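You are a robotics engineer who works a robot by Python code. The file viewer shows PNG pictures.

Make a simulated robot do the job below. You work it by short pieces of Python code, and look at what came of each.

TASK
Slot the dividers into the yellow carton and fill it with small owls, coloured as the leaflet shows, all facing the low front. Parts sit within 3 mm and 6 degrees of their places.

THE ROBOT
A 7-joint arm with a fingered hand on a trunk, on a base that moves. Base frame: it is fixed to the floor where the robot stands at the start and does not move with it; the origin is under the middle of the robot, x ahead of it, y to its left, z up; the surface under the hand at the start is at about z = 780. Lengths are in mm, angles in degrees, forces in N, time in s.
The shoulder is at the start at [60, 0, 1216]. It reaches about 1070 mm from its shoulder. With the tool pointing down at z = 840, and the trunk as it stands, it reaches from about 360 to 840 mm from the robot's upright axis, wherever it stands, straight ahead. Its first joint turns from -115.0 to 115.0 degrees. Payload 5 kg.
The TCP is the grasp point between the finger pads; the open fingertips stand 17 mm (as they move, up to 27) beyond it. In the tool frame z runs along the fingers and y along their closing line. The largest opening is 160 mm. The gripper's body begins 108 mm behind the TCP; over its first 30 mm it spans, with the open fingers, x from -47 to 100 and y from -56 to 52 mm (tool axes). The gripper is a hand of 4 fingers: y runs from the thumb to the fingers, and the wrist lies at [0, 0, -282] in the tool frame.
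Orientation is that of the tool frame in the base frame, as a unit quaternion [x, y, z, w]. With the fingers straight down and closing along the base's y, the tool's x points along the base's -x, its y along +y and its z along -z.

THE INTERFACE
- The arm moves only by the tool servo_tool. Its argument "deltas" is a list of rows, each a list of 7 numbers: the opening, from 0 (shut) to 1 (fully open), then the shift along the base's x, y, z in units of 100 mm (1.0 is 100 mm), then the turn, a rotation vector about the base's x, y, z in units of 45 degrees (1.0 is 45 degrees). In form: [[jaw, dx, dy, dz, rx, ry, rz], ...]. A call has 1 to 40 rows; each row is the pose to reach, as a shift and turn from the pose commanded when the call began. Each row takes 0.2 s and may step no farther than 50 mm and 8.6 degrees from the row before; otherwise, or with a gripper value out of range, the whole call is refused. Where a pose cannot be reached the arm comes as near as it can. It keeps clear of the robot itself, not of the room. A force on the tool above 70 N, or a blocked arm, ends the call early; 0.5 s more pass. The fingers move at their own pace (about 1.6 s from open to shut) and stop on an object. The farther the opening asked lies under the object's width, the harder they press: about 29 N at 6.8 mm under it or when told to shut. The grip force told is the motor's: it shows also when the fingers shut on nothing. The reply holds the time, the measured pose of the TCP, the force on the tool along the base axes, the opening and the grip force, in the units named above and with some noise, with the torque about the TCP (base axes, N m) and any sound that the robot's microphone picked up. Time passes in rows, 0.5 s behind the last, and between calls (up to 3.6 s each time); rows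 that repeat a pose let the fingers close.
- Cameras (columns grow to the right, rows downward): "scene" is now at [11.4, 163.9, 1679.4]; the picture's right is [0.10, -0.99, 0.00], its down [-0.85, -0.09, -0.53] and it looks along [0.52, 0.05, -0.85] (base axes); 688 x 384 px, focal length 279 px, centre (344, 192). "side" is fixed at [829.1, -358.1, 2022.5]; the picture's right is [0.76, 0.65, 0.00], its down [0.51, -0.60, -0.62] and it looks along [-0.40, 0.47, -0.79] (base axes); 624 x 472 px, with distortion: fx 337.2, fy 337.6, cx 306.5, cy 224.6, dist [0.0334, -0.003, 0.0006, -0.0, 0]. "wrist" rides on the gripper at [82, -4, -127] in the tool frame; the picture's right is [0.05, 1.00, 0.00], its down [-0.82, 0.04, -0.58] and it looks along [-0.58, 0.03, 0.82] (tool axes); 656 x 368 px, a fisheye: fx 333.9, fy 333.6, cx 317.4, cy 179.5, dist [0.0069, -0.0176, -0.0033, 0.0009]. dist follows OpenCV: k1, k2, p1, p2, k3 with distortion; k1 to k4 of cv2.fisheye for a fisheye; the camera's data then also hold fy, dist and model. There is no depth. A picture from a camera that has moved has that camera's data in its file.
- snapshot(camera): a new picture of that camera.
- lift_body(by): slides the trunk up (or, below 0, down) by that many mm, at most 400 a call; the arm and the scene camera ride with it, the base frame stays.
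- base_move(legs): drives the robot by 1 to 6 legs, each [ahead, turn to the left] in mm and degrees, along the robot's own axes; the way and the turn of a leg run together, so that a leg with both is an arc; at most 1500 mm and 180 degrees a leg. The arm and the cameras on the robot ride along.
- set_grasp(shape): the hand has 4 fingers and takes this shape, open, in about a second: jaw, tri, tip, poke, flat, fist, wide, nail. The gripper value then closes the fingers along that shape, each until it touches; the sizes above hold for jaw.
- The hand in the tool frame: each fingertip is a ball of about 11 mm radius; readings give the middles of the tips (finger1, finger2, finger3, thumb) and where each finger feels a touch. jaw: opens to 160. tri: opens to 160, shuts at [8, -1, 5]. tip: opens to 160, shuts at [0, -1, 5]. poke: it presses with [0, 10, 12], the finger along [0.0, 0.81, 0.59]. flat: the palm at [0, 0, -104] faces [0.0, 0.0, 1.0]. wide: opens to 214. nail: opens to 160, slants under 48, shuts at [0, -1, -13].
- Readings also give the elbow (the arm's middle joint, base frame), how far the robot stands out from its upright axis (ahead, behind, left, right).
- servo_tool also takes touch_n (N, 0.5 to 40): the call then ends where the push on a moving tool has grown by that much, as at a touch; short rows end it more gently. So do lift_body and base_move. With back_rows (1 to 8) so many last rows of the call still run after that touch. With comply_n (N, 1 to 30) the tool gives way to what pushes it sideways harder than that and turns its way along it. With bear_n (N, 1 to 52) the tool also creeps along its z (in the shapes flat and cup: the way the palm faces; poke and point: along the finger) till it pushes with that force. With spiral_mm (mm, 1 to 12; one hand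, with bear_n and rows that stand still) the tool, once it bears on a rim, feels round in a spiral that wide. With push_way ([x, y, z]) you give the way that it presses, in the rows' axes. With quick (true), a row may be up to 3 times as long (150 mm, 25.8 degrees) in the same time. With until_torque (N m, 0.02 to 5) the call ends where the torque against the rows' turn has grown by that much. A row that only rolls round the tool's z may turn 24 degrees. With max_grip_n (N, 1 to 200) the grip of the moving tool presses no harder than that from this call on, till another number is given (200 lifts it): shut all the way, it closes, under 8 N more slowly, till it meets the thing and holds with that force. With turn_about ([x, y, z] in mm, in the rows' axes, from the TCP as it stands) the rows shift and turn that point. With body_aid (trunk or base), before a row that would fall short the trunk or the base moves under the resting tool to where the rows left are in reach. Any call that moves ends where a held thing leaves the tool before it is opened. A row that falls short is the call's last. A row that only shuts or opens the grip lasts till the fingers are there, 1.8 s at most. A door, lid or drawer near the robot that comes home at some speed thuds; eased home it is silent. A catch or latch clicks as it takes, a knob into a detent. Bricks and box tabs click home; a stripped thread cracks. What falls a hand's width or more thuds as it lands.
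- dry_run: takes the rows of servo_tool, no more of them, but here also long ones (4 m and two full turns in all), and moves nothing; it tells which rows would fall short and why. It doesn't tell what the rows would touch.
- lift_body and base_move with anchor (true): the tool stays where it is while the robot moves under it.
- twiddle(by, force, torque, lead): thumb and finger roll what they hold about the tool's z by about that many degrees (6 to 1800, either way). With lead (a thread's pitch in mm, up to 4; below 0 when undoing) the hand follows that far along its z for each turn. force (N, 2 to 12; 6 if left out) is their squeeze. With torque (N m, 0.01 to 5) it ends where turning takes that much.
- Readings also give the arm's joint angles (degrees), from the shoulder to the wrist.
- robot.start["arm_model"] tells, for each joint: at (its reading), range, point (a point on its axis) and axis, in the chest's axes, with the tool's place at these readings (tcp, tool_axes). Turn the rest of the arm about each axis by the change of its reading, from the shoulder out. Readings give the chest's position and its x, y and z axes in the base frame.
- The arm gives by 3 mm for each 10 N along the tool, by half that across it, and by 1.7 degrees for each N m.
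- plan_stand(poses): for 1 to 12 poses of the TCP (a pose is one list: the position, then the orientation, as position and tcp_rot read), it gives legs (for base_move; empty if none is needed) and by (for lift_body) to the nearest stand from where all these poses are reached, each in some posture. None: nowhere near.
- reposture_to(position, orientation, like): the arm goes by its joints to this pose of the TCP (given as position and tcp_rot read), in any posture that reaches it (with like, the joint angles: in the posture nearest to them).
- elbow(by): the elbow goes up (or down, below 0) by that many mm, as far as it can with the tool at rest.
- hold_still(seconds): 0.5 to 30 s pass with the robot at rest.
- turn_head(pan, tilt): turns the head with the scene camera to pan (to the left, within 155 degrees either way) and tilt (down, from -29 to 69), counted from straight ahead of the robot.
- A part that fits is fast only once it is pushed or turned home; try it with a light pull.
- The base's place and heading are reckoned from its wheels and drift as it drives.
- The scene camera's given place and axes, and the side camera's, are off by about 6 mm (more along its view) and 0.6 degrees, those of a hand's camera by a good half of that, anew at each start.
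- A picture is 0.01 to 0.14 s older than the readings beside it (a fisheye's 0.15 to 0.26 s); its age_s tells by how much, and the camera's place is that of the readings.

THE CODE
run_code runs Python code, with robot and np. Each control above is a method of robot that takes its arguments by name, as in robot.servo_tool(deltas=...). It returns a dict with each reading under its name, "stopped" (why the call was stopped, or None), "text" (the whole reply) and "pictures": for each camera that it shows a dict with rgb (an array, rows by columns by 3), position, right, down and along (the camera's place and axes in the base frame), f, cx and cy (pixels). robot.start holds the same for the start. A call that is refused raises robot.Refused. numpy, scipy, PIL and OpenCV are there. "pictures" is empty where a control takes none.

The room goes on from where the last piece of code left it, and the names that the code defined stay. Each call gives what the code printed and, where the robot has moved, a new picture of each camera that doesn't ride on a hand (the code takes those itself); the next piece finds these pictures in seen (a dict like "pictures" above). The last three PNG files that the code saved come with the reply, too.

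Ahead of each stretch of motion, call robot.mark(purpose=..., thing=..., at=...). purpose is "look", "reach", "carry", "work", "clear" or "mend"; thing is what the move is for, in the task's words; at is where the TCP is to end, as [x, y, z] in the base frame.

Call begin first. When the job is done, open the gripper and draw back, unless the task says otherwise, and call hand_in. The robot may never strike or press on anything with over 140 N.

Request:
begin()

```text
The code runs in /workdir/runs/start0.
clock: 0.0
position: [540.6, 82.3, 1045.8]
tcp_rot: [0.001, 1.0, 0.0, -0.001]
wrist_force: [0.1, -0.3, -0.5]
torque: [0.02, 0.02, -0.04]
grip_width: 159.7
finger_force: 0.1
shape: jaw
fingertips: [[30.4, 90.3, 6.5], [0.2, 90.2, 6.8], [-30.6, 90.0, 6.9], [-0.1, -92.5, 3.7]]
joint angles: [-4.6, 20.4, 5.9, 112.5, -17.5, 55.2, -92.6]
elbow: [232.5, 16.7, 1565.4]
trunk travel left (down, up): [-825.0, 165.0]
robot x, y, heading: [-2.2, 1.6, 0.1]
stands out: [599.0, 302.0, 345.0, 345.0]
chest position: [0.9, 1.0, 1215.8]
chest axes: [[1.0, 0.0, 0.0], [0.0, 1.0, -0.0001], [0.0, 0.0001, 1.0]]
head pan, tilt: [5.8, 58.3]
at 0 s; pictures: scene, side
```

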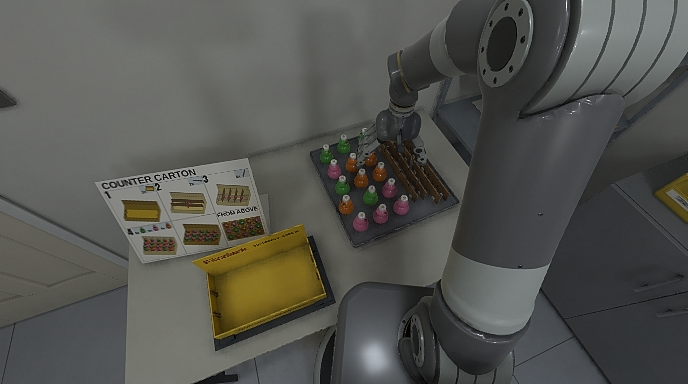

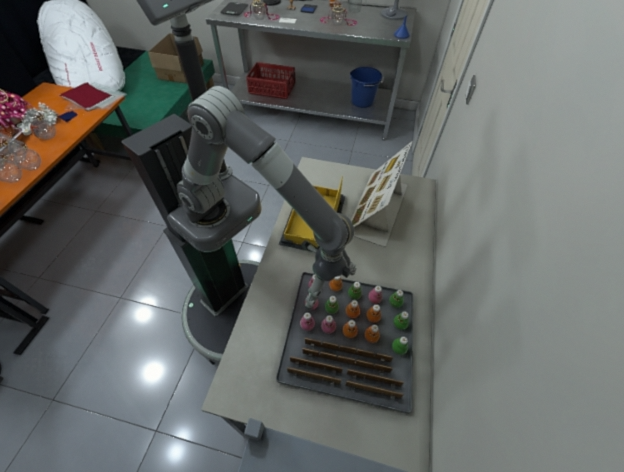

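```python
import numpy as np, cv2, json
from PIL import Image
print(robot.start.keys())
print(robot.start['text'] if 'text' in robot.start else '')
print(robot.start['arm_model'])
for k,p in robot.start['pictures'].items():
    print(k,{a:b for a,b in p.items() if a!='rgb'})
def save(name,rgb,box=None,s=4):
    im=Image.fromarray(np.asarray(rgb).astype(np.uint8))
    if box: im=im.crop(box)
    im=im.resize((int(im.width*s),int(im.height*s)),Image.BICUBIC)
    im.save(name)
sc=robot.start['pictures']['scene']; sd=robot.start['pictures']['side']
save('a.png',sc['rgb'],(85,145,285,275),7)
save('b.png',sc['rgb'],(295,100,475,260),7)
w=robot.snapshot(camera='wrist')
print(w.keys())
w=w['pictures']['wrist']
print({a:b for a,b in w.items() if a!='rgb'})
save('c.png',w['rgb'],None,2)
```

```text
dict_keys(['stopped', 'text', 'clock', 'position', 'tcp_rot', 'wrist_force', 'torque', 'grip_width', 'finger_force', 'shape', 'fingertips', 'joint angles', 'elbow', 'trunk travel left (down, up)', 'robot x, y, heading', 'stands out', 'chest position', 'chest axes', 'head pan, tilt', 'pictures', 'arm_model'])
clock: 0.0
position: [540.6, 82.3, 1045.8]
tcp_rot: [0.001, 1.0, 0.0, -0.001]
wrist_force: [0.1, -0.3, -0.5]
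torque: [0.02, 0.02, -0.04]
grip_width: 159.7
finger_force: 0.1
shape: jaw
fingertips: [[30.4, 90.3, 6.5], [0.2, 90.2, 6.8], [-30.6, 90.0, 6.9], [-0.1, -92.5, 3.7]]
joint angles: [-4.6, 20.4, 5.9, 112.5, -17.5, 55.2, -92.6]
elbow: [232.5, 16.7, 1565.4]
trunk travel left (down, up): [-825.0, 165.0]
robot x, y, heading: [-2.2, 1.6, 0.1]
stands out: [599.0, 302.0, 345.0, 345.0]
chest position: [0.9, 1.0, 1215.8]
chest axes: [[1.0, 0.0, 0.0], [0.0, 1.0, -0.0001], [0.0, 0.0001, 1.0]]
head pan, tilt: [5.8, 58.3]
{'at': [-4.58, 20.36, 5.94, 112.46, -17.47, 55.21, -92.6], 'range': [[-112.0, 112.0], [-18.0, 155.0], [-147.0, 147.0], [2.0, 147.0], [-164.0, 164.0], [-164.0, 164.0], [-172.0, 172.0]], 'point': [[59.9, -0.1, -99.9], [59.9, -0.1, 0.1], [100.2, 3.1, 108.9], [230.5, 17.6, 349.1], [347.5, 40.7, 292.9], [539.7, 81.7, 111.7], [539.7, 81.7, 41.7]], 'axis': [[0.0, 0.0001, -1.0], [-0.0798, 0.9968, 0.0001], [0.3467, 0.0277, 0.9375], [-0.1761, 0.9837, 0.0361], [0.7189, 0.1536, -0.6779], [0.0393, 0.865, -0.5002], [0.0002, 0.0, -1.0]], 'slides': [False, False, False, False, False, False, False], 'tcp': [539.8, 81.7, -170.1], 'tool_axes': [[-1.0, 0.0, -0.0002], [0.0, 1.0, 0.0], [0.0002, 0.0, -1.0]]}
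scene {'position': array([  11.4,  163.9, 1679.4]), 'right': array([ 1.006e-01, -9.949e-01,  1.000e-04]), 'down': array([-0.8462, -0.0856, -0.526 ]), 'along': array([ 0.5233,  0.0528, -0.8505]), 'f': 279.2, 'cx': 344.0, 'cy': 192.0, 'age_s': 0.043}
wrist {'position': array([ 458.6,   78.7, 1173.6]), 'right': array([-5.220e-02,  9.987e-01, -4.000e-04]), 'down': array([0.8154, 0.0428, 0.5773]), 'along': array([ 0.5766,  0.0298, -0.8165]), 'f': 333.9, 'cx': 317.4, 'cy': 179.5, 'fy': 333.6, 'dist': array([ 0.0069, -0.0176, -0.0033,  0.0009]), 'model': 'fisheye', 'age_s': 0.21}
side {'position': array([ 829.1, -358.1, 2022.5]), 'right': array([0.7564, 0.6541, 0.    ]), 'down': array([ 0.5148, -0.5953, -0.6169]), 'along': array([-0.4035,  0.4666, -0.787 ]), 'f': 337.2, 'cx': 306.5, 'cy': 224.6, 'fy': 337.6, 'dist': array([ 0.0334, -0.003 ,  0.0006, -0.    ,  0.    ]), 'model': 'radial', 'age_s': 0.036}
dict_keys(['stopped', 'text', 'taken', 'pictures'])
{'position': array([ 458.6,   78.7, 1173.6]), 'right': array([-5.220e-02,  9.987e-01, -4.000e-04]), 'down': array([0.8154, 0.0428, 0.5773]), 'along': array([ 0.5766,  0.0298, -0.8165]), 'f': 333.9, 'cx': 317.4, 'cy': 179.5, 'fy': 333.6, 'dist': array([ 0.0069, -0.0176, -0.0033,  0.0009]), 'model': 'fisheye', 'age_s': 0.21}
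at 0 s; pictures: a.png, b.png, c.png
```

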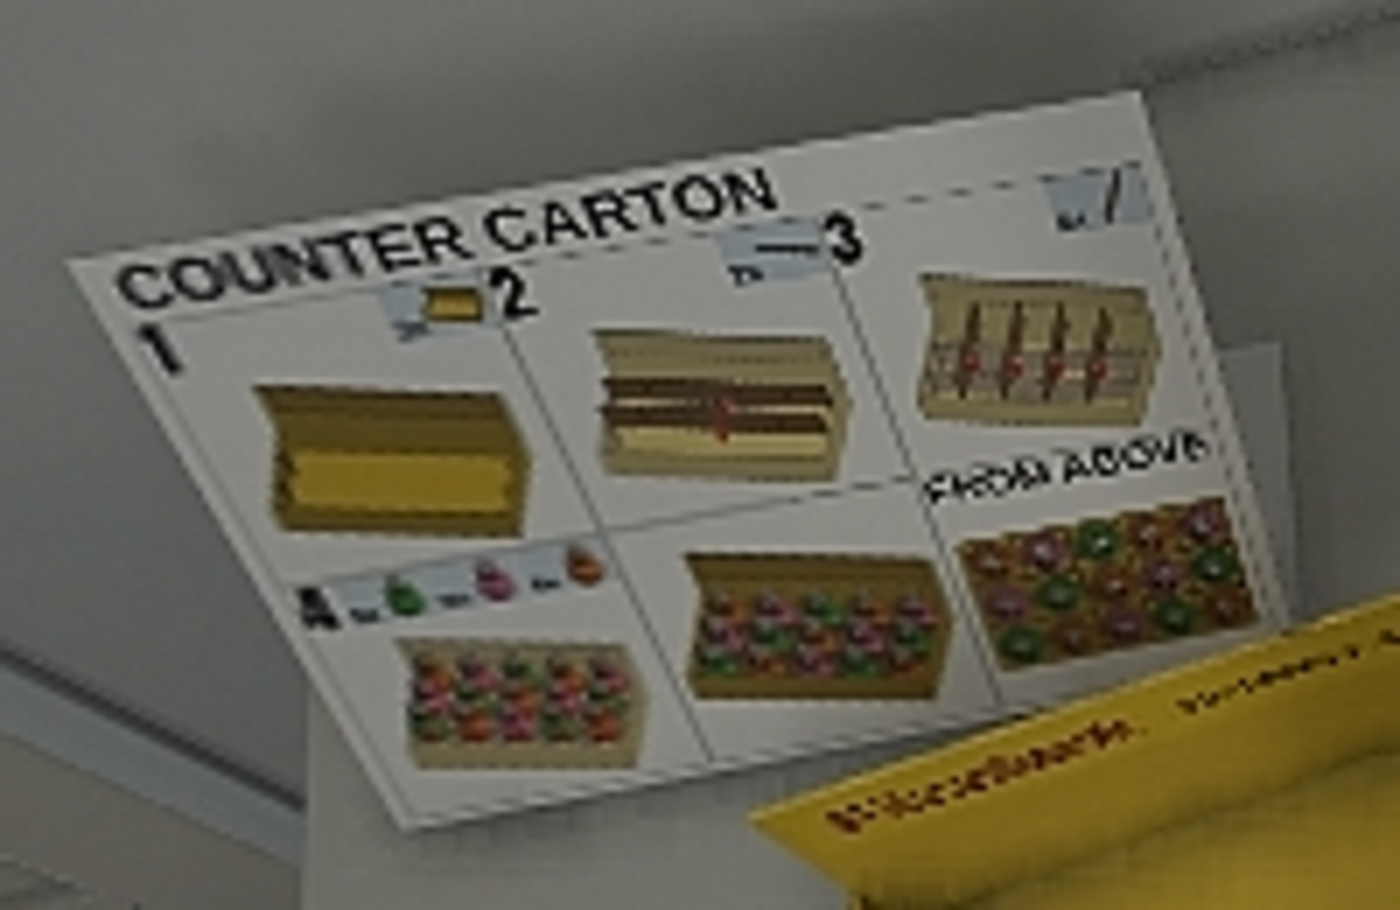

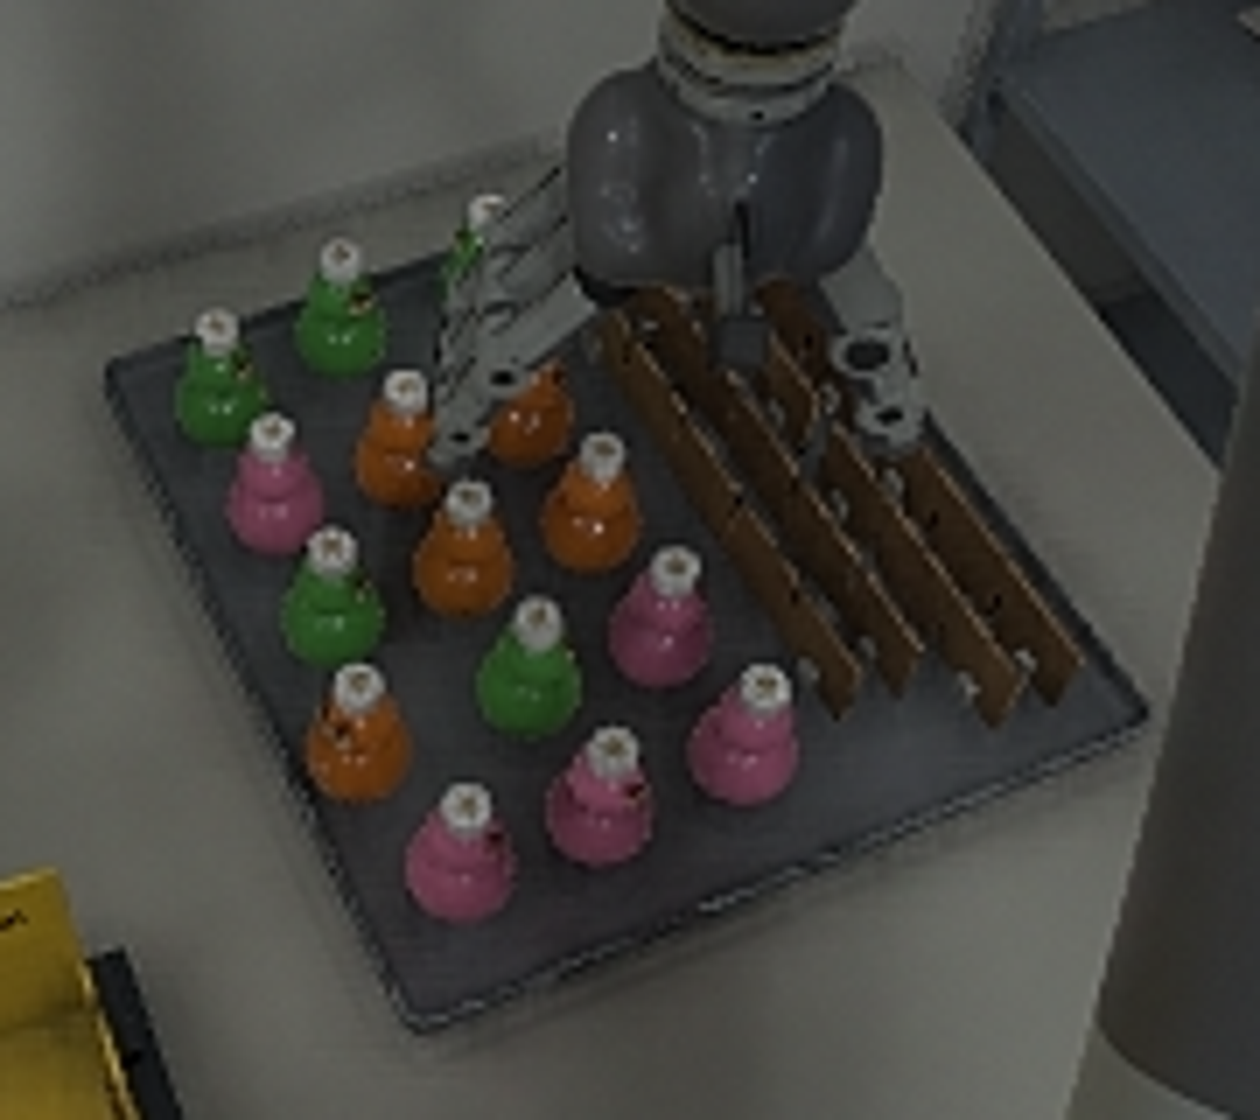

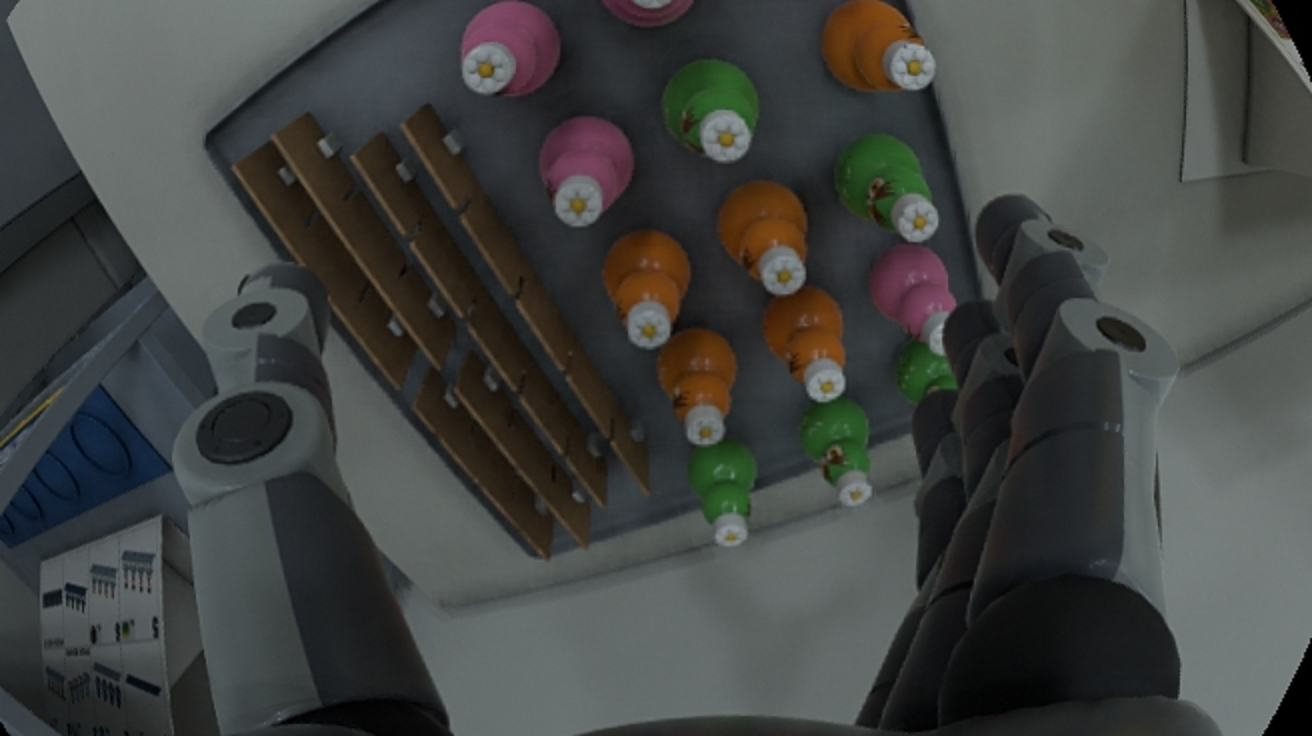

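```python
def snap(cam,n=1):
    ims=[];p=None
    for i in range(n):
        p=robot.snapshot(camera=cam)['pictures'][cam]
        ims.append(p['rgb'].astype(np.float32))
    p=dict(p); p['rgb']=np.clip(np.mean(ims,0),0,255)
    return p
def save(name,rgb,box=None,s=4,gain=1.0,gam=1.0):
    a=np.clip(np.asarray(rgb,np.float32)*gain/255,0,1)**gam*255
    if box: a=a[box[1]:box[3],box[0]:box[2]]
    a=cv2.resize(a,None,fx=s,fy=s,interpolation=cv2.INTER_CUBIC)
    Image.fromarray(np.clip(a,0,255).astype(np.uint8)).save(name)
sc0=snap('scene',8); sd0=snap('side',8); w0=snap('wrist',8)
save('a.png',sc0['rgb'],(180,210,350,360),8,1.5)
save('b.png',sd0['rgb'],(265,260,425,420),7,1.4)
save('c.png',sd0['rgb'],(265,130,425,270),7,1.4)
```

```text
at 0 s; pictures: a.png, b.png, c.png
```

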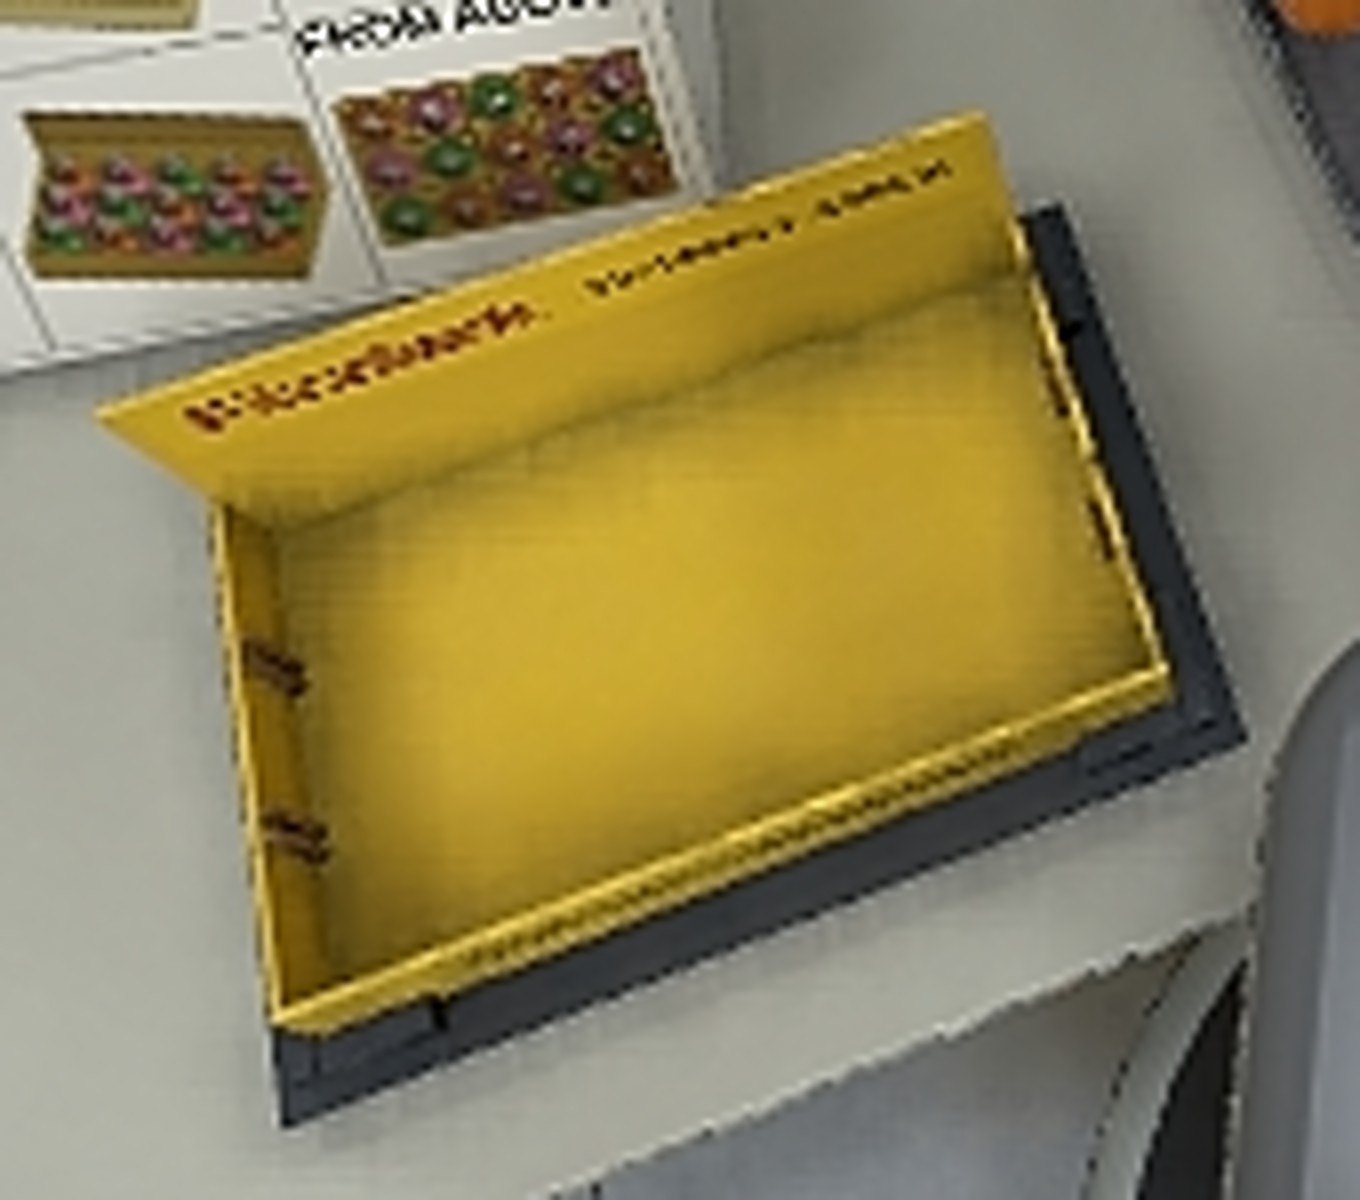

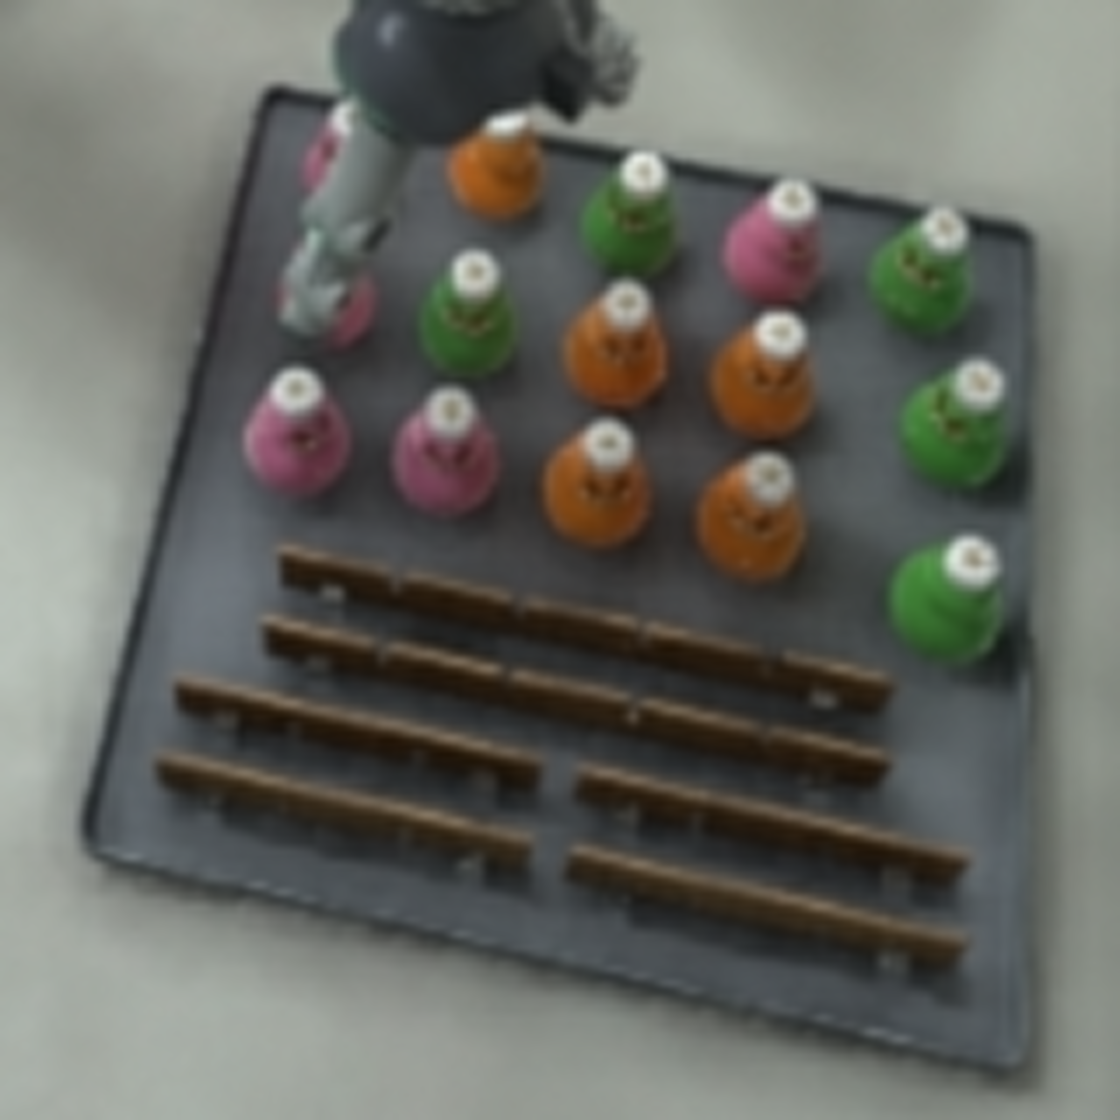

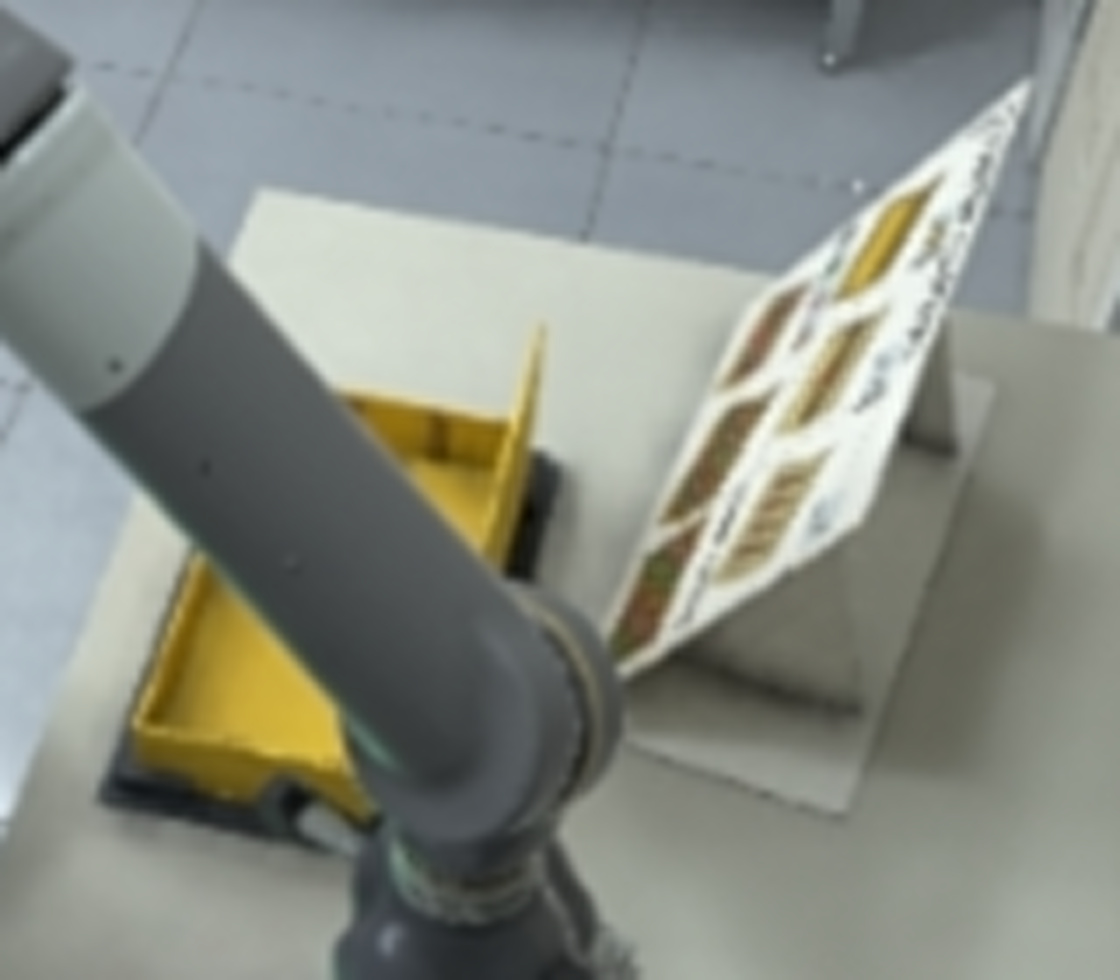

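```python
from scipy.spatial.transform import Rotation as Rot
from scipy.optimize import least_squares
def camR(p):
    M=np.array([p['right'],p['down'],p['along']],float)
    U,S,Vt=np.linalg.svd(M); return U@Vt
def proj(p,P):
    P=np.atleast_2d(np.asarray(P,float))
    c=(P-p['position'])@camR(p).T
    fx=p['f'];fy=p.get('fy',fx); m=p.get('model')
    if m=='fisheye':
        r=np.hypot(c[:,0],c[:,1]); th=np.arctan2(r,c[:,2]); k=p['dist']
        td=th*(1+k[0]*th**2+k[1]*th**4+k[2]*th**6+k[3]*th**8)
        x=c[:,0]/np.maximum(r,1e-9)*td; y=c[:,1]/np.maximum(r,1e-9)*td
    else:
        x=c[:,0]/c[:,2];y=c[:,1]/c[:,2]
        if m=='radial':
            k1,k2,p1,p2,k3=p['dist']; r2=x*x+y*y; f=1+k1*r2+k2*r2**2+k3*r2**3
            x,y=x*f+2*p1*x*y+p2*(r2+2*x*x), y*f+p1*(r2+2*y*y)+2*p2*x*y
    return np.stack([fx*x+p['cx'],fy*y+p['cy']],1)
def ray(p,uv):
    uv=np.atleast_2d(np.asarray(uv,float))
    fx=p['f'];fy=p.get('fy',fx); m=p.get('model')
    x=(uv[:,0]-p['cx'])/fx; y=(uv[:,1]-p['cy'])/fy
    if m=='fisheye':
        td=np.hypot(x,y); th=td.copy(); k=p['dist']
        for i in range(20): th=td/(1+k[0]*th**2+k[1]*th**4+k[2]*th**6+k[3]*th**8)
        s=np.sin(th)/np.maximum(td,1e-9); c=np.stack([x*s,y*s,np.cos(th)],1)
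    else:
        if m=='radial':
            k1,k2,p1,p2,k3=p['dist']; x0,y0=x.copy(),y.copy()
            for i in range(20):
                r2=x*x+y*y; f=1+k1*r2+k2*r2**2+k3*r2**3
                x,y=(x0-2*p1*x*y-p2*(r2+2*x*x))/f,(y0-p1*(r2+2*y*y)-2*p2*x*y)/f
        c=np.stack([x,y,np.ones_like(x)],1); c/=np.linalg.norm(c,axis=1)[:,None]
    return c@camR(p)
def onz(p,uv,z):
    d=ray(p,uv); t=(z-p['position'][2])/d[:,2]; return p['position']+d*t[:,None]
def tri(obs):
    A=np.zeros((3,3));b=np.zeros(3);L=[]
    for p,uv in obs:
        d=ray(p,uv)[0]; M=np.eye(3)-np.outer(d,d); A+=M;b+=M@p['position'];L.append((M,p['position']))
    X=np.linalg.solve(A,b); return X,[round(float(np.linalg.norm(M@(X-o))),1) for M,o in L]
np.set_printoptions(precision=1,suppress=True,linewidth=150)
def cr(box,s,pts): 
    return (np.array(pts,float)+0.5)/s-0.5+np.array(box[:2])
# owl caps
Wp={'r2c0':(486,70),'r2c1':(578,205),'r2c2':(648,328),'r2c3':(705,428),'r2c4':(731,535),'r1c1':(726,139),'r1c2':(784,274),'r1c3':(825,383),'r1c4':(856,494),'r0c1':(913,67),'r0c2':(918,220)}
Sp={'r2c0':(296,390),'r2c1':(450,410),'r2c2':(607,443),'r2c3':(769,476),'r2c4':(973,560),'r1c1':(475,272),'r1c2':(626,302),'r1c3':(781,333),'r1c4':(980,383),'r0c2':(645,172),'r0c3':(792,201),'r0c4':(943,230)}
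Cp={'r2c0':(767,687),'r2c1':(677,568),'r2c2':(603,452),'r2c4':(488,210),'r1c0':(614,748),'r1c1':(538,617),'r1c2':(468,498),'r1c3':(405,388),'r1c4':(339,256),'r0c0':(466,803),'r0c1':(358,682),'r0c2':(331,547),'r0c3':(272,431),'r0c4':(215,326)}
for k in sorted(set(Cp)|set(Wp)):
    o=[]
    if k in Wp:o.append((w0,cr((0,0),2,Wp[k])))
    if k in Sp:o.append((sd0,cr((265,260),7,Sp[k])))
    if k in Cp:o.append((sc0,cr((295,100),7,Cp[k])))
    if len(o)>1: print(k,*tri(o))
save('a.png',w0['rgb'],(100,30,340,290),5,1.6)
save('b.png',w0['rgb'],(220,0,490,290),4.5,1.6)
```

```text
r0c1 [495.9 209.5 865.9] [4.0, 4.0]
r0c2 [571.8 229.8 871.3] [4.1, 2.0, 4.8]
r0c3 [640.  268.3 869. ] [2.5, 2.5]
r0c4 [710.1 308.  867. ] [2.3, 2.3]
r1c1 [539.3 123.9 872.1] [4.7, 1.5, 4.2]
r1c2 [608.6 162.5 871.9] [4.4, 0.8, 4.4]
r1c3 [678.3 200.7 871.1] [3.9, 1.6, 4.8]
r1c4 [769.3 244.7 871.9] [4.9, 1.2, 5.8]
r2c0 [510.7  12.8 870.9] [4.9, 2.1, 4.2]
r2c1 [576.2  56.2 871.8] [5.1, 1.3, 4.7]
r2c2 [645.6  94.6 871.7] [4.4, 0.7, 4.6]
r2c3 [716.6 133.3 875.5] [0.3, 0.3]
r2c4 [812.9 164.2 871.3] [4.7, 1.2, 5.6]
at 0 s; pictures: a.png, b.png
```

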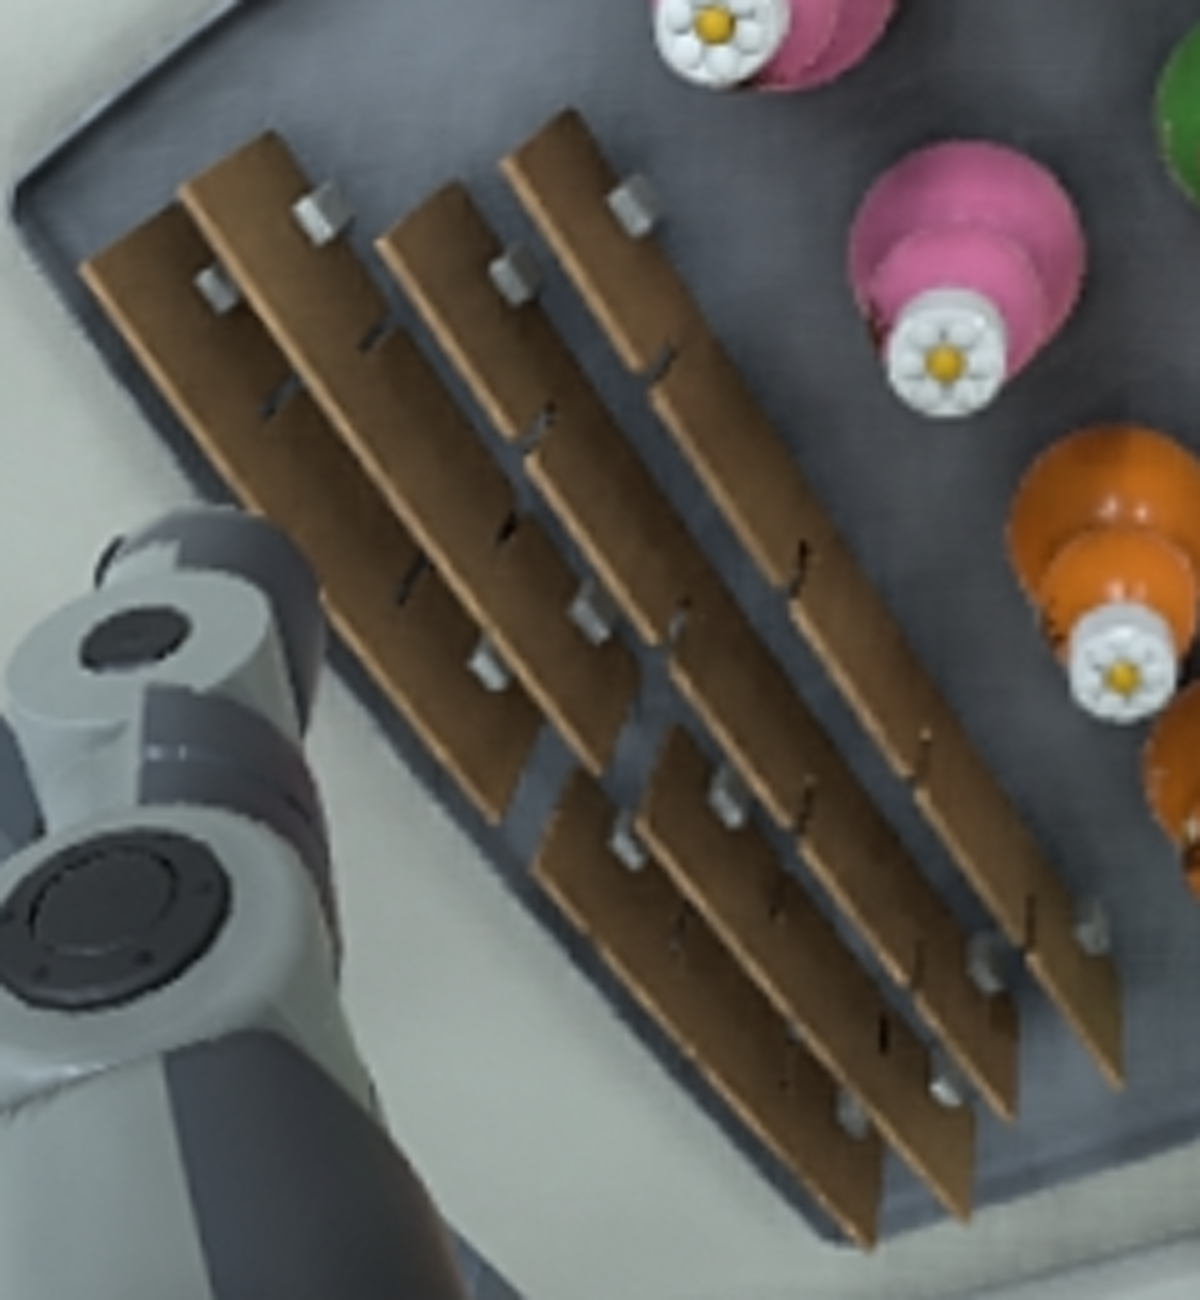

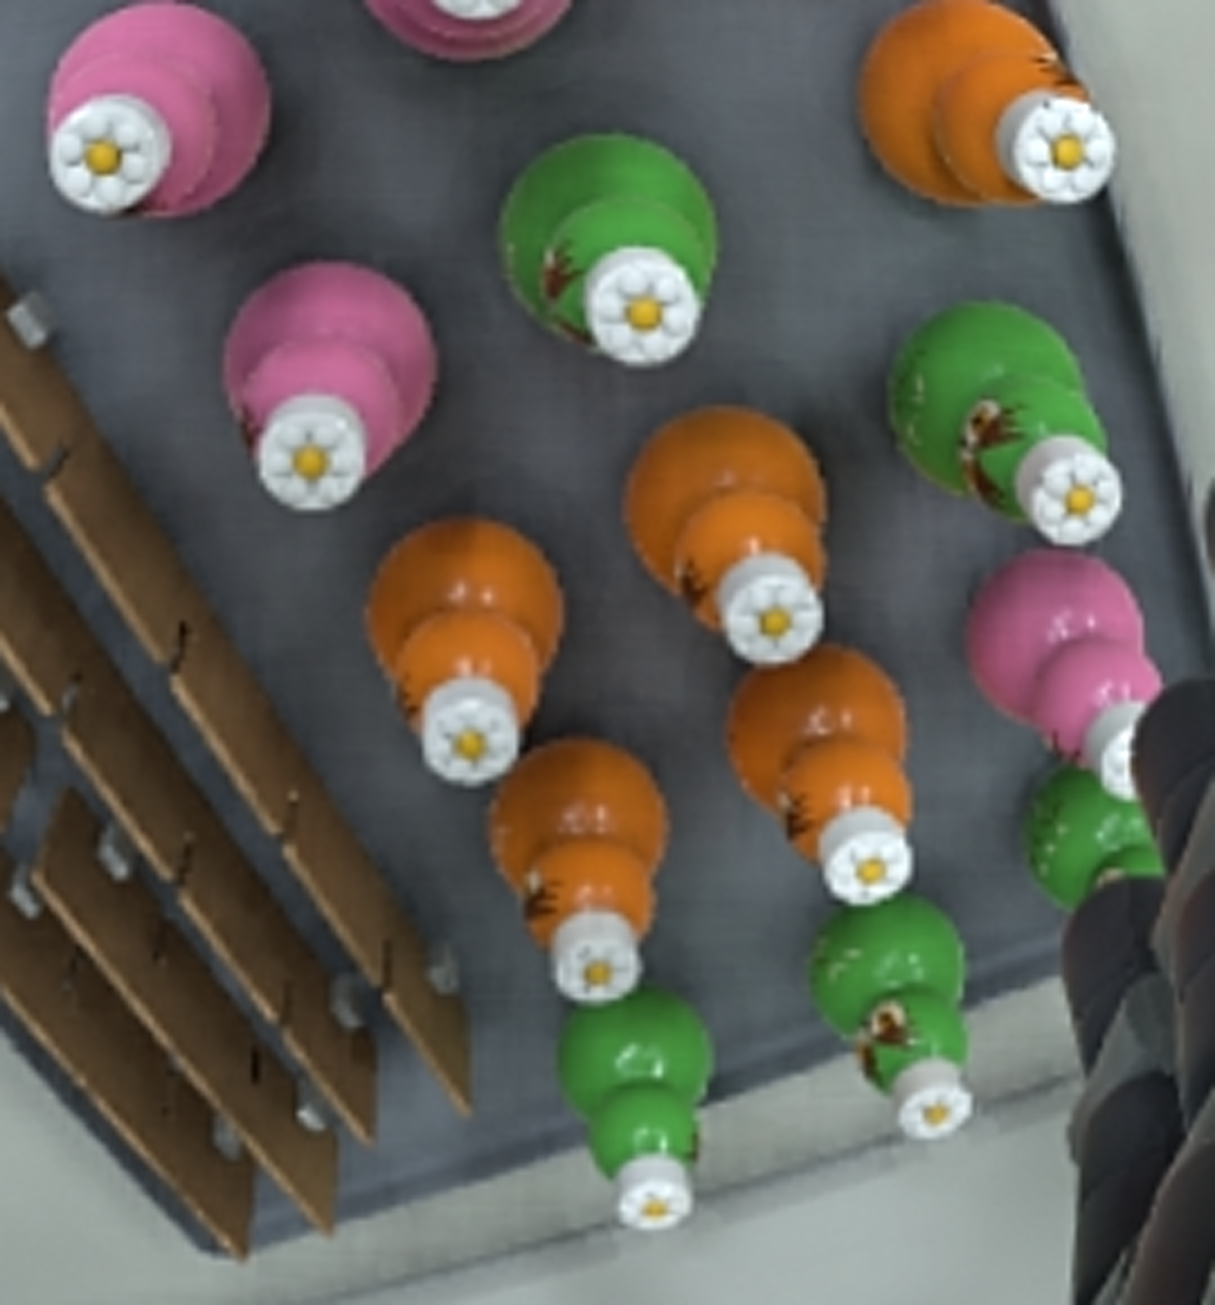

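```python
W=lambda p:cr((100,30),5,p); S=lambda p:cr((265,260),7,p); C=lambda p:cr((295,100),7,p)
D={'L1n':[(w0,W((505,163))),(sd0,S((281,551))),(sc0,C((862,675)))],
'L1f':[(w0,W((1118,1088))),(sd0,S((893,683))),(sc0,C((607,313)))],
'L2n':[(w0,W((379,240))),(sd0,S((265,622))),(sc0,C((920,655)))],
'L2f':[(w0,W((1012,1120))),(sd0,S((888,759)))],
'S1n':[(w0,W((182,188))),(sd0,S((178,686))),(sc0,C((1024,680)))],
'S1f':[(w0,W((600,775))),(sd0,S((540,765)))],
'S2n':[(w0,W((640,820))),(sd0,S((579,770)))],
'S2f':[(w0,W((966,1222))),(sd0,S((968,860)))],
'S3n':[(w0,W((83,268))),(sd0,S((158,762))),(sc0,C((1083,660)))],
'S3f':[(w0,W((497,820))),(sd0,S((532,845)))],
'S4n':[(w0,W((535,870))),(sd0,S((570,851)))],
'S4f':[(w0,W((870,1250))),(sd0,S((966,942)))]}
DP={}
for k,o in D.items():
    X,e=tri(o);DP[k]=X; print(k,X,e)
for k in ['L1','L2','S1','S2','S3','S4']:
    d=DP[k+'f']-DP[k+'n']; print(k,np.linalg.norm(d),np.degrees(np.arctan2(d[1],d[0])))
C2=lambda p:cr((180,210),8,p); S2=lambda p:cr((265,130),7,p)
print('FR top',tri([(sc0,C2((1167,670))),(sd0,S2((137,722)))]))
print('hdr L',tri([(sc0,C2((97,412))),(sd0,S2((543,322)))]))
print('BL top',tri([(sc0,C2((217,503))),(sd0,S2((512,425)))]))
print('BL floor',tri([(sc0,C2((277,530))),(sd0,S2((495,470)))]))
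print('plate FR',tri([(sc0,C2((1245,738))),(sd0,S2((100,800)))]))
print('leaflet TL',tri([(sc0,cr((85,145),7,(66,260))),(sd0,S2((1031,80)))]))
print('leaflet TR',tri([(sc0,cr((85,145),7,(1138,92))),(sd0,S2((860,522)))]))
for n,p,z in [('FL',(277,1022),820),('FR',(1167,670),820),('BL',(217,503),835),('BR',(1017,222),835),('HL',(97,412),930),('HR',(985,115),930)]:
    print(n,onz(sc0,C2(p),z))
```

```text
L1n [548.2 -43.4 829.6] [4.4, 1.9, 4.2]
L1f [808.4 100.8 823.3] [16.9, 9.5, 25.3]
L2n [564.9 -74.8 828.5] [4.9, 1.7, 4.6]
L2f [832.1  73.4 836.7] [1.8, 1.8]
S1n [ 552.2 -125.5  829. ] [2.2, 1.4, 2.7]
S1f [710.  -36.7 835.6] [2.8, 2.8]
S2n [724.8 -26.9 835.4] [2.0, 2.0]
S2f [883.4  59.8 836.1] [1.7, 1.7]
S3n [ 569.  -157.3  828.6] [3.7, 1.3, 3.6]
S3f [727.9 -67.7 834.6] [2.1, 2.1]
S4n [742.9 -58.6 836.7] [2.1, 2.1]
S4f [900.3  28.6 836.9] [1.3, 1.3]
L1 297.48219014111356 29.00311465002346
L2 305.7079137733273 29.016509471776562
S1 181.16843381673365 29.379103918793472
S2 180.78019310763327 28.680906133132904
S3 182.60376354654645 29.413056826951475
S4 179.85297495584584 28.99723464889482
FR top (array([180.9, 237.5, 847.4]), [3.9, 3.9])
hdr L (array([209.5, 603.7, 937.4]), [4.7, 4.7])
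BL top (array([202.9, 594.6, 846.9]), [0.8, 0.8])
BL floor (array([202.1, 583.3, 812.4]), [1.5, 1.5])
plate FR (array([171.5, 209.4, 785.3]), [3.2, 3.2])
leaflet TL (array([ 372.3,  901.7, 1037.6]), [4.4, 4.4])
leaflet TR (array([ 496.5,  500.9, 1039.6]), [4.2, 4.2])
FL [[ 39.  523.8 820. ]]
FR [[184.4 236.4 820. ]]
BL [[205.3 599.9 835. ]]
BR [[347.5 319.  835. ]]
HL [[209.4 602.8 930. ]]
HR [[350.1 320.4 930. ]]
at 0 s; pictures: none, as the robot has not moved
```

```python
from scipy.spatial.transform import Slerp
R0=Rot.from_matrix(np.array([[-1,0,0],[0,1,0],[0,0,-1.]]))
def Ryaw(yaw,tilt=0,roll=0):
    # tilt about tool y, roll about tool x
    return Rot.from_euler('z',yaw,degrees=True)*R0*Rot.from_euler('y',tilt,degrees=True)*Rot.from_euler('x',roll,degrees=True)
last=robot.start
def pose(r=None):
    r=r or last
    return np.array(r['position'],float),Rot.from_quat(r['tcp_rot'])
def row(j,p,R,p0,Ra):
    return [float(j)]+list((np.array(p)-p0)/100)+list((R*Ra.inv()).as_rotvec(degrees=True)/45)
def dry(ps,j=0.12):
    p0,Ra=pose()
    r=robot.dry_run(deltas=[row(j,p,R,p0,Ra) for p,R in ps]); return r
def uv2(u,v,a=26.8,o=(0,0)):
    a=np.radians(a); return np.array([o[0]+u*np.cos(a)-v*np.sin(a),o[1]+u*np.sin(a)+v*np.cos(a)])
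r=dry([((680,30,940),Ryaw(29)),((680,30,825),Ryaw(29)),((680,30,1000),Ryaw(29)),((450,300,1020),Ryaw(70)),((222,433,1000),Ryaw(116.8)),((222,433,830),Ryaw(116.8)),((168,406,830),Ryaw(116.8))])
print(r['text'])
for nm,ps in {'S4':[((821,-15,940),Ryaw(29)),((821,-15,825),Ryaw(29))],
 'short near':[((400,250,1020),Ryaw(26.8)),((236,340,1000),Ryaw(26.8)),((236,340,830),Ryaw(26.8))],
 'owl near':[((400,250,1020),Ryaw(26.8)),((197,284,1000),Ryaw(26.8)),((197,284,865),Ryaw(26.8))],
 'owl far':[((813,164,950),Ryaw(29)),((813,164,865),Ryaw(29))]}.items():
    print(nm,dry(ps)['text'])
a=robot.snapshot(camera='wrist')['pictures']['wrist']['rgb'].astype(float);b=robot.snapshot(camera='wrist')['pictures']['wrist']['rgb'].astype(float)
print((a-b).std())
```

```text
every row is in reach
fingertips at the last pose, as now bent (base frame): [[101.0, 338.0, 823.0], [87.0, 365.0, 823.0], [73.0, 392.0, 823.0], [249.0, 447.0, 826.0]]
S4 every row is in reach
fingertips at the last pose, as now bent (base frame): [[750.0, 49.0, 818.0], [776.0, 63.0, 818.0], [803.0, 78.0, 818.0], [865.0, -96.0, 821.0]]
short near every row is in reach
fingertips at the last pose, as now bent (base frame): [[168.0, 406.0, 823.0], [195.0, 420.0, 823.0], [221.0, 433.0, 823.0], [277.0, 257.0, 826.0]]
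owl near every row is in reach
fingertips at the last pose, as now bent (base frame): [[129.0, 350.0, 858.0], [156.0, 364.0, 858.0], [182.0, 377.0, 858.0], [238.0, 201.0, 861.0]]
owl far every row is in reach
fingertips at the last pose, as now bent (base frame): [[742.0, 228.0, 858.0], [768.0, 242.0, 858.0], [795.0, 257.0, 858.0], [857.0, 83.0, 861.0]]
1.2379326082232147
at 0 s; pictures: scene, side
```

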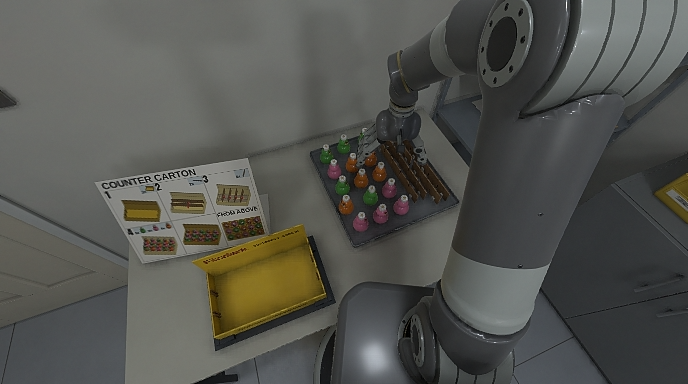

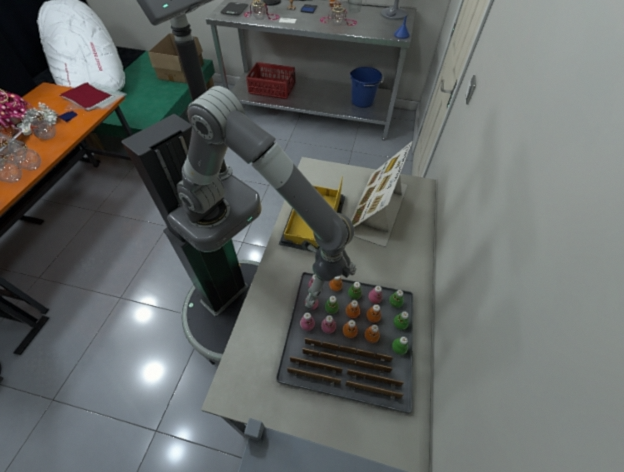

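```python
LOG=[]
def show(r,keys=('clock','position','wrist_force','torque','grip_width','finger_force','fingertips')):
    p,R=pose(r); e=(R*R0.inv()).as_euler('ZYX',degrees=True)
    print('stopped:',r['stopped'],'| ypr',np.round(e,2).tolist(),'|',{k:r[k] for k in keys if k in r})
    t=[l for l in r['text'].split('\n') if any(w in l.lower() for w in ('sound','touch','thud','click','short','fell','left the'))]
    if t: print('   ',t)
JAW=[1.0]
def path_rows(way,jaw=None,v=200.,w=38.,vend=None,jawspan=(0,1),blend=40.,minrows=2,start=None):
    """way: list of (pos,Rot). corners are rounded; speed eased at both ends."""
    p0,Ra=start or pose()
    P=[p0]+[np.array(p,float) for p,R in way]; Rs=[Ra]+[R for p,R in way]
    # unwrap rotations into a dense list
    seg=[max(np.linalg.norm(P[i+1]-P[i])/v,np.degrees((Rs[i+1]*Rs[i].inv()).magnitude())/w,1e-3) for i in range(len(way))]
    T=np.r_[0,np.cumsum(seg)]; tt=np.linspace(0,T[-1],600)
    PP=np.stack([np.interp(tt,T,[p[k] for p in P]) for k in range(3)],1)
    Q=Slerp(T,Rot.concatenate(Rs))(np.clip(tt,0,T[-1])).as_quat()
    for i in range(1,len(Q)):
        if Q[i]@Q[i-1]<0: Q[i]*=-1
    if len(way)>1 and blend>0:
        h=int(min(blend/v/T[-1]*600,200))
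        if h>1:
            def sm(A):
                Ap=np.vstack([2*A[0]-A[h:0:-1],A,2*A[-1]-A[-2:-h-2:-1]]); k=np.ones(2*h+1)/(2*h+1)
                return np.stack([np.convolve(Ap[:,c],k,'valid') for c in range(A.shape[1])],1)
            PP=sm(PP);Q=sm(Q)
    ta=min(0.6,T[-1]*0.999); Tt=T[-1]+ta
    n=max(minrows,int(np.ceil(Tt/0.2)))
    ts=np.arange(1,n+1)/n*Tt
    s=np.where(ts<ta,ts**2/(2*ta),np.where(ts>Tt-ta,T[-1]-(Tt-ts)**2/(2*ta),ts-ta/2))
    rows=[];j0=JAW[0];j1=j0 if jaw is None else jaw; prev=np.zeros(3)
    for i,si in enumerate(s):
        p=np.array([np.interp(si,tt,PP[:,k]) for k in range(3)]); q=np.array([np.interp(si,tt,Q[:,k]) for k in range(4)])
        f=np.clip(((i+1)/n-jawspan[0])/(jawspan[1]-jawspan[0]),0,1)
        rows.append(row(j0+(j1-j0)*f,p,Rot.from_quat(q),p0,Ra))
    return rows
def servo(rows,quiet=False,**kw):
    global last
    r=robot.servo_tool(deltas=[[float(x) for x in rw] for rw in rows],**kw); last=r; JAW[0]=rows[-1][0]; LOG.append(r['text'])
    if not quiet or r['stopped']: show(r)
    return r
def go(way,jaw=None,v=200.,w=38.,jawspan=(0,1),blend=40.,hold=0,quiet=False,start=None,**kw):
    rows=path_rows(way,jaw,v,w,jawspan=jawspan,blend=blend,start=start)
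    rows+= [rows[-1]]*hold
    return servo(rows,quiet=quiet,**kw)
VIEWS={}
def wsnap(name,n=4):
    p=snap('wrist',n); p['tcp']=pose()[0]; p['R']=pose()[1]; p['tips']=np.array(last['fingertips']); VIEWS[name]=p; return p
w0['tcp'],w0['R']=pose(robot.start); w0['tips']=np.array(robot.start['fingertips']); VIEWS['w0']=w0
robot.mark(purpose='reach',thing='first long divider',at=[681,30,825])
r=go([((572,5,975),Ryaw(29))],jaw=0.45,hold=1)
print(r['text'])
w1=wsnap('w1'); print({a:b for a,b in w1.items() if a not in('rgb',)})
save('a.png',w1['rgb'],None,2,1.4)
```

```text
stopped: None | ypr [28.96, -0.36, 0.02] | {'clock': 2.1, 'position': [572.5, 5.0, 974.1], 'wrist_force': [0.9, -0.1, -0.6], 'torque': [0.0, 0.0, -0.03], 'grip_width': 77.0, 'finger_force': 5.5, 'fingertips': [[30.3, 46.4, 5.5], [-0.2, 47.4, 6.5], [-30.2, 46.7, 5.5], [0.1, -53.0, 4.1]]}
clock: 2.1
position: [572.5, 5.0, 974.1]
tcp_rot: [-0.25, 0.968, 0.001, 0.003]
wrist_force: [0.9, -0.1, -0.6]
torque: [0.0, 0.0, -0.03]
grip_width: 77.0
finger_force: 5.5
shape: jaw
fingertips: [[30.3, 46.4, 5.5], [-0.2, 47.4, 6.5], [-30.2, 46.7, 5.5], [0.1, -53.0, 4.1]]
joint angles: [7.9, 30.4, 10.1, 109.9, -20.0, 46.7, -124.3]
elbow: [289.3, -27.3, 1529.1]
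joints allow a turn about the tool's z of: [360.0, -70.0]
trunk travel left (down, up): [-825.0, 165.0]
robot x, y, heading: [-2.2, 1.6, 0.1]
stands out: [631.0, 302.0, 345.0, 345.0]
chest position: [0.8, 1.0, 1215.8]
chest axes: [[1.0, 0.0, 0.0], [0.0, 1.0, -0.0001], [0.0, 0.0001, 1.0]]
head pan, tilt: [5.8, 58.3]
{'position': array([ 503.5,  -39.2, 1102.4]), 'right': array([-0.5,  0.8, -0. ]), 'down': array([0.7, 0.4, 0.6]), 'along': array([ 0.5,  0.3, -0.8]), 'f': 333.9, 'cx': 317.4, 'cy': 179.5, 'fy': 333.6, 'dist': array([ 0., -0., -0.,  0.]), 'model': 'fisheye', 'age_s': 0.208, 'tcp': array([572.5,   5. , 974.1]), 'R': Rotation.from_matrix(array([[-0.9, -0.5,  0. ],
                            [-0.5,  0.9,  0. ],
                            [-0. ,  0. , -1. ]])), 'tips': array([[ 30.3,  46.4,   5.5],
       [ -0.2,  47.4,   6.5],
       [-30.2,  46.7,   5.5],
       [  0.1, -53. ,   4.1]])}
at 2 s; pictures: scene, side, a.png
```

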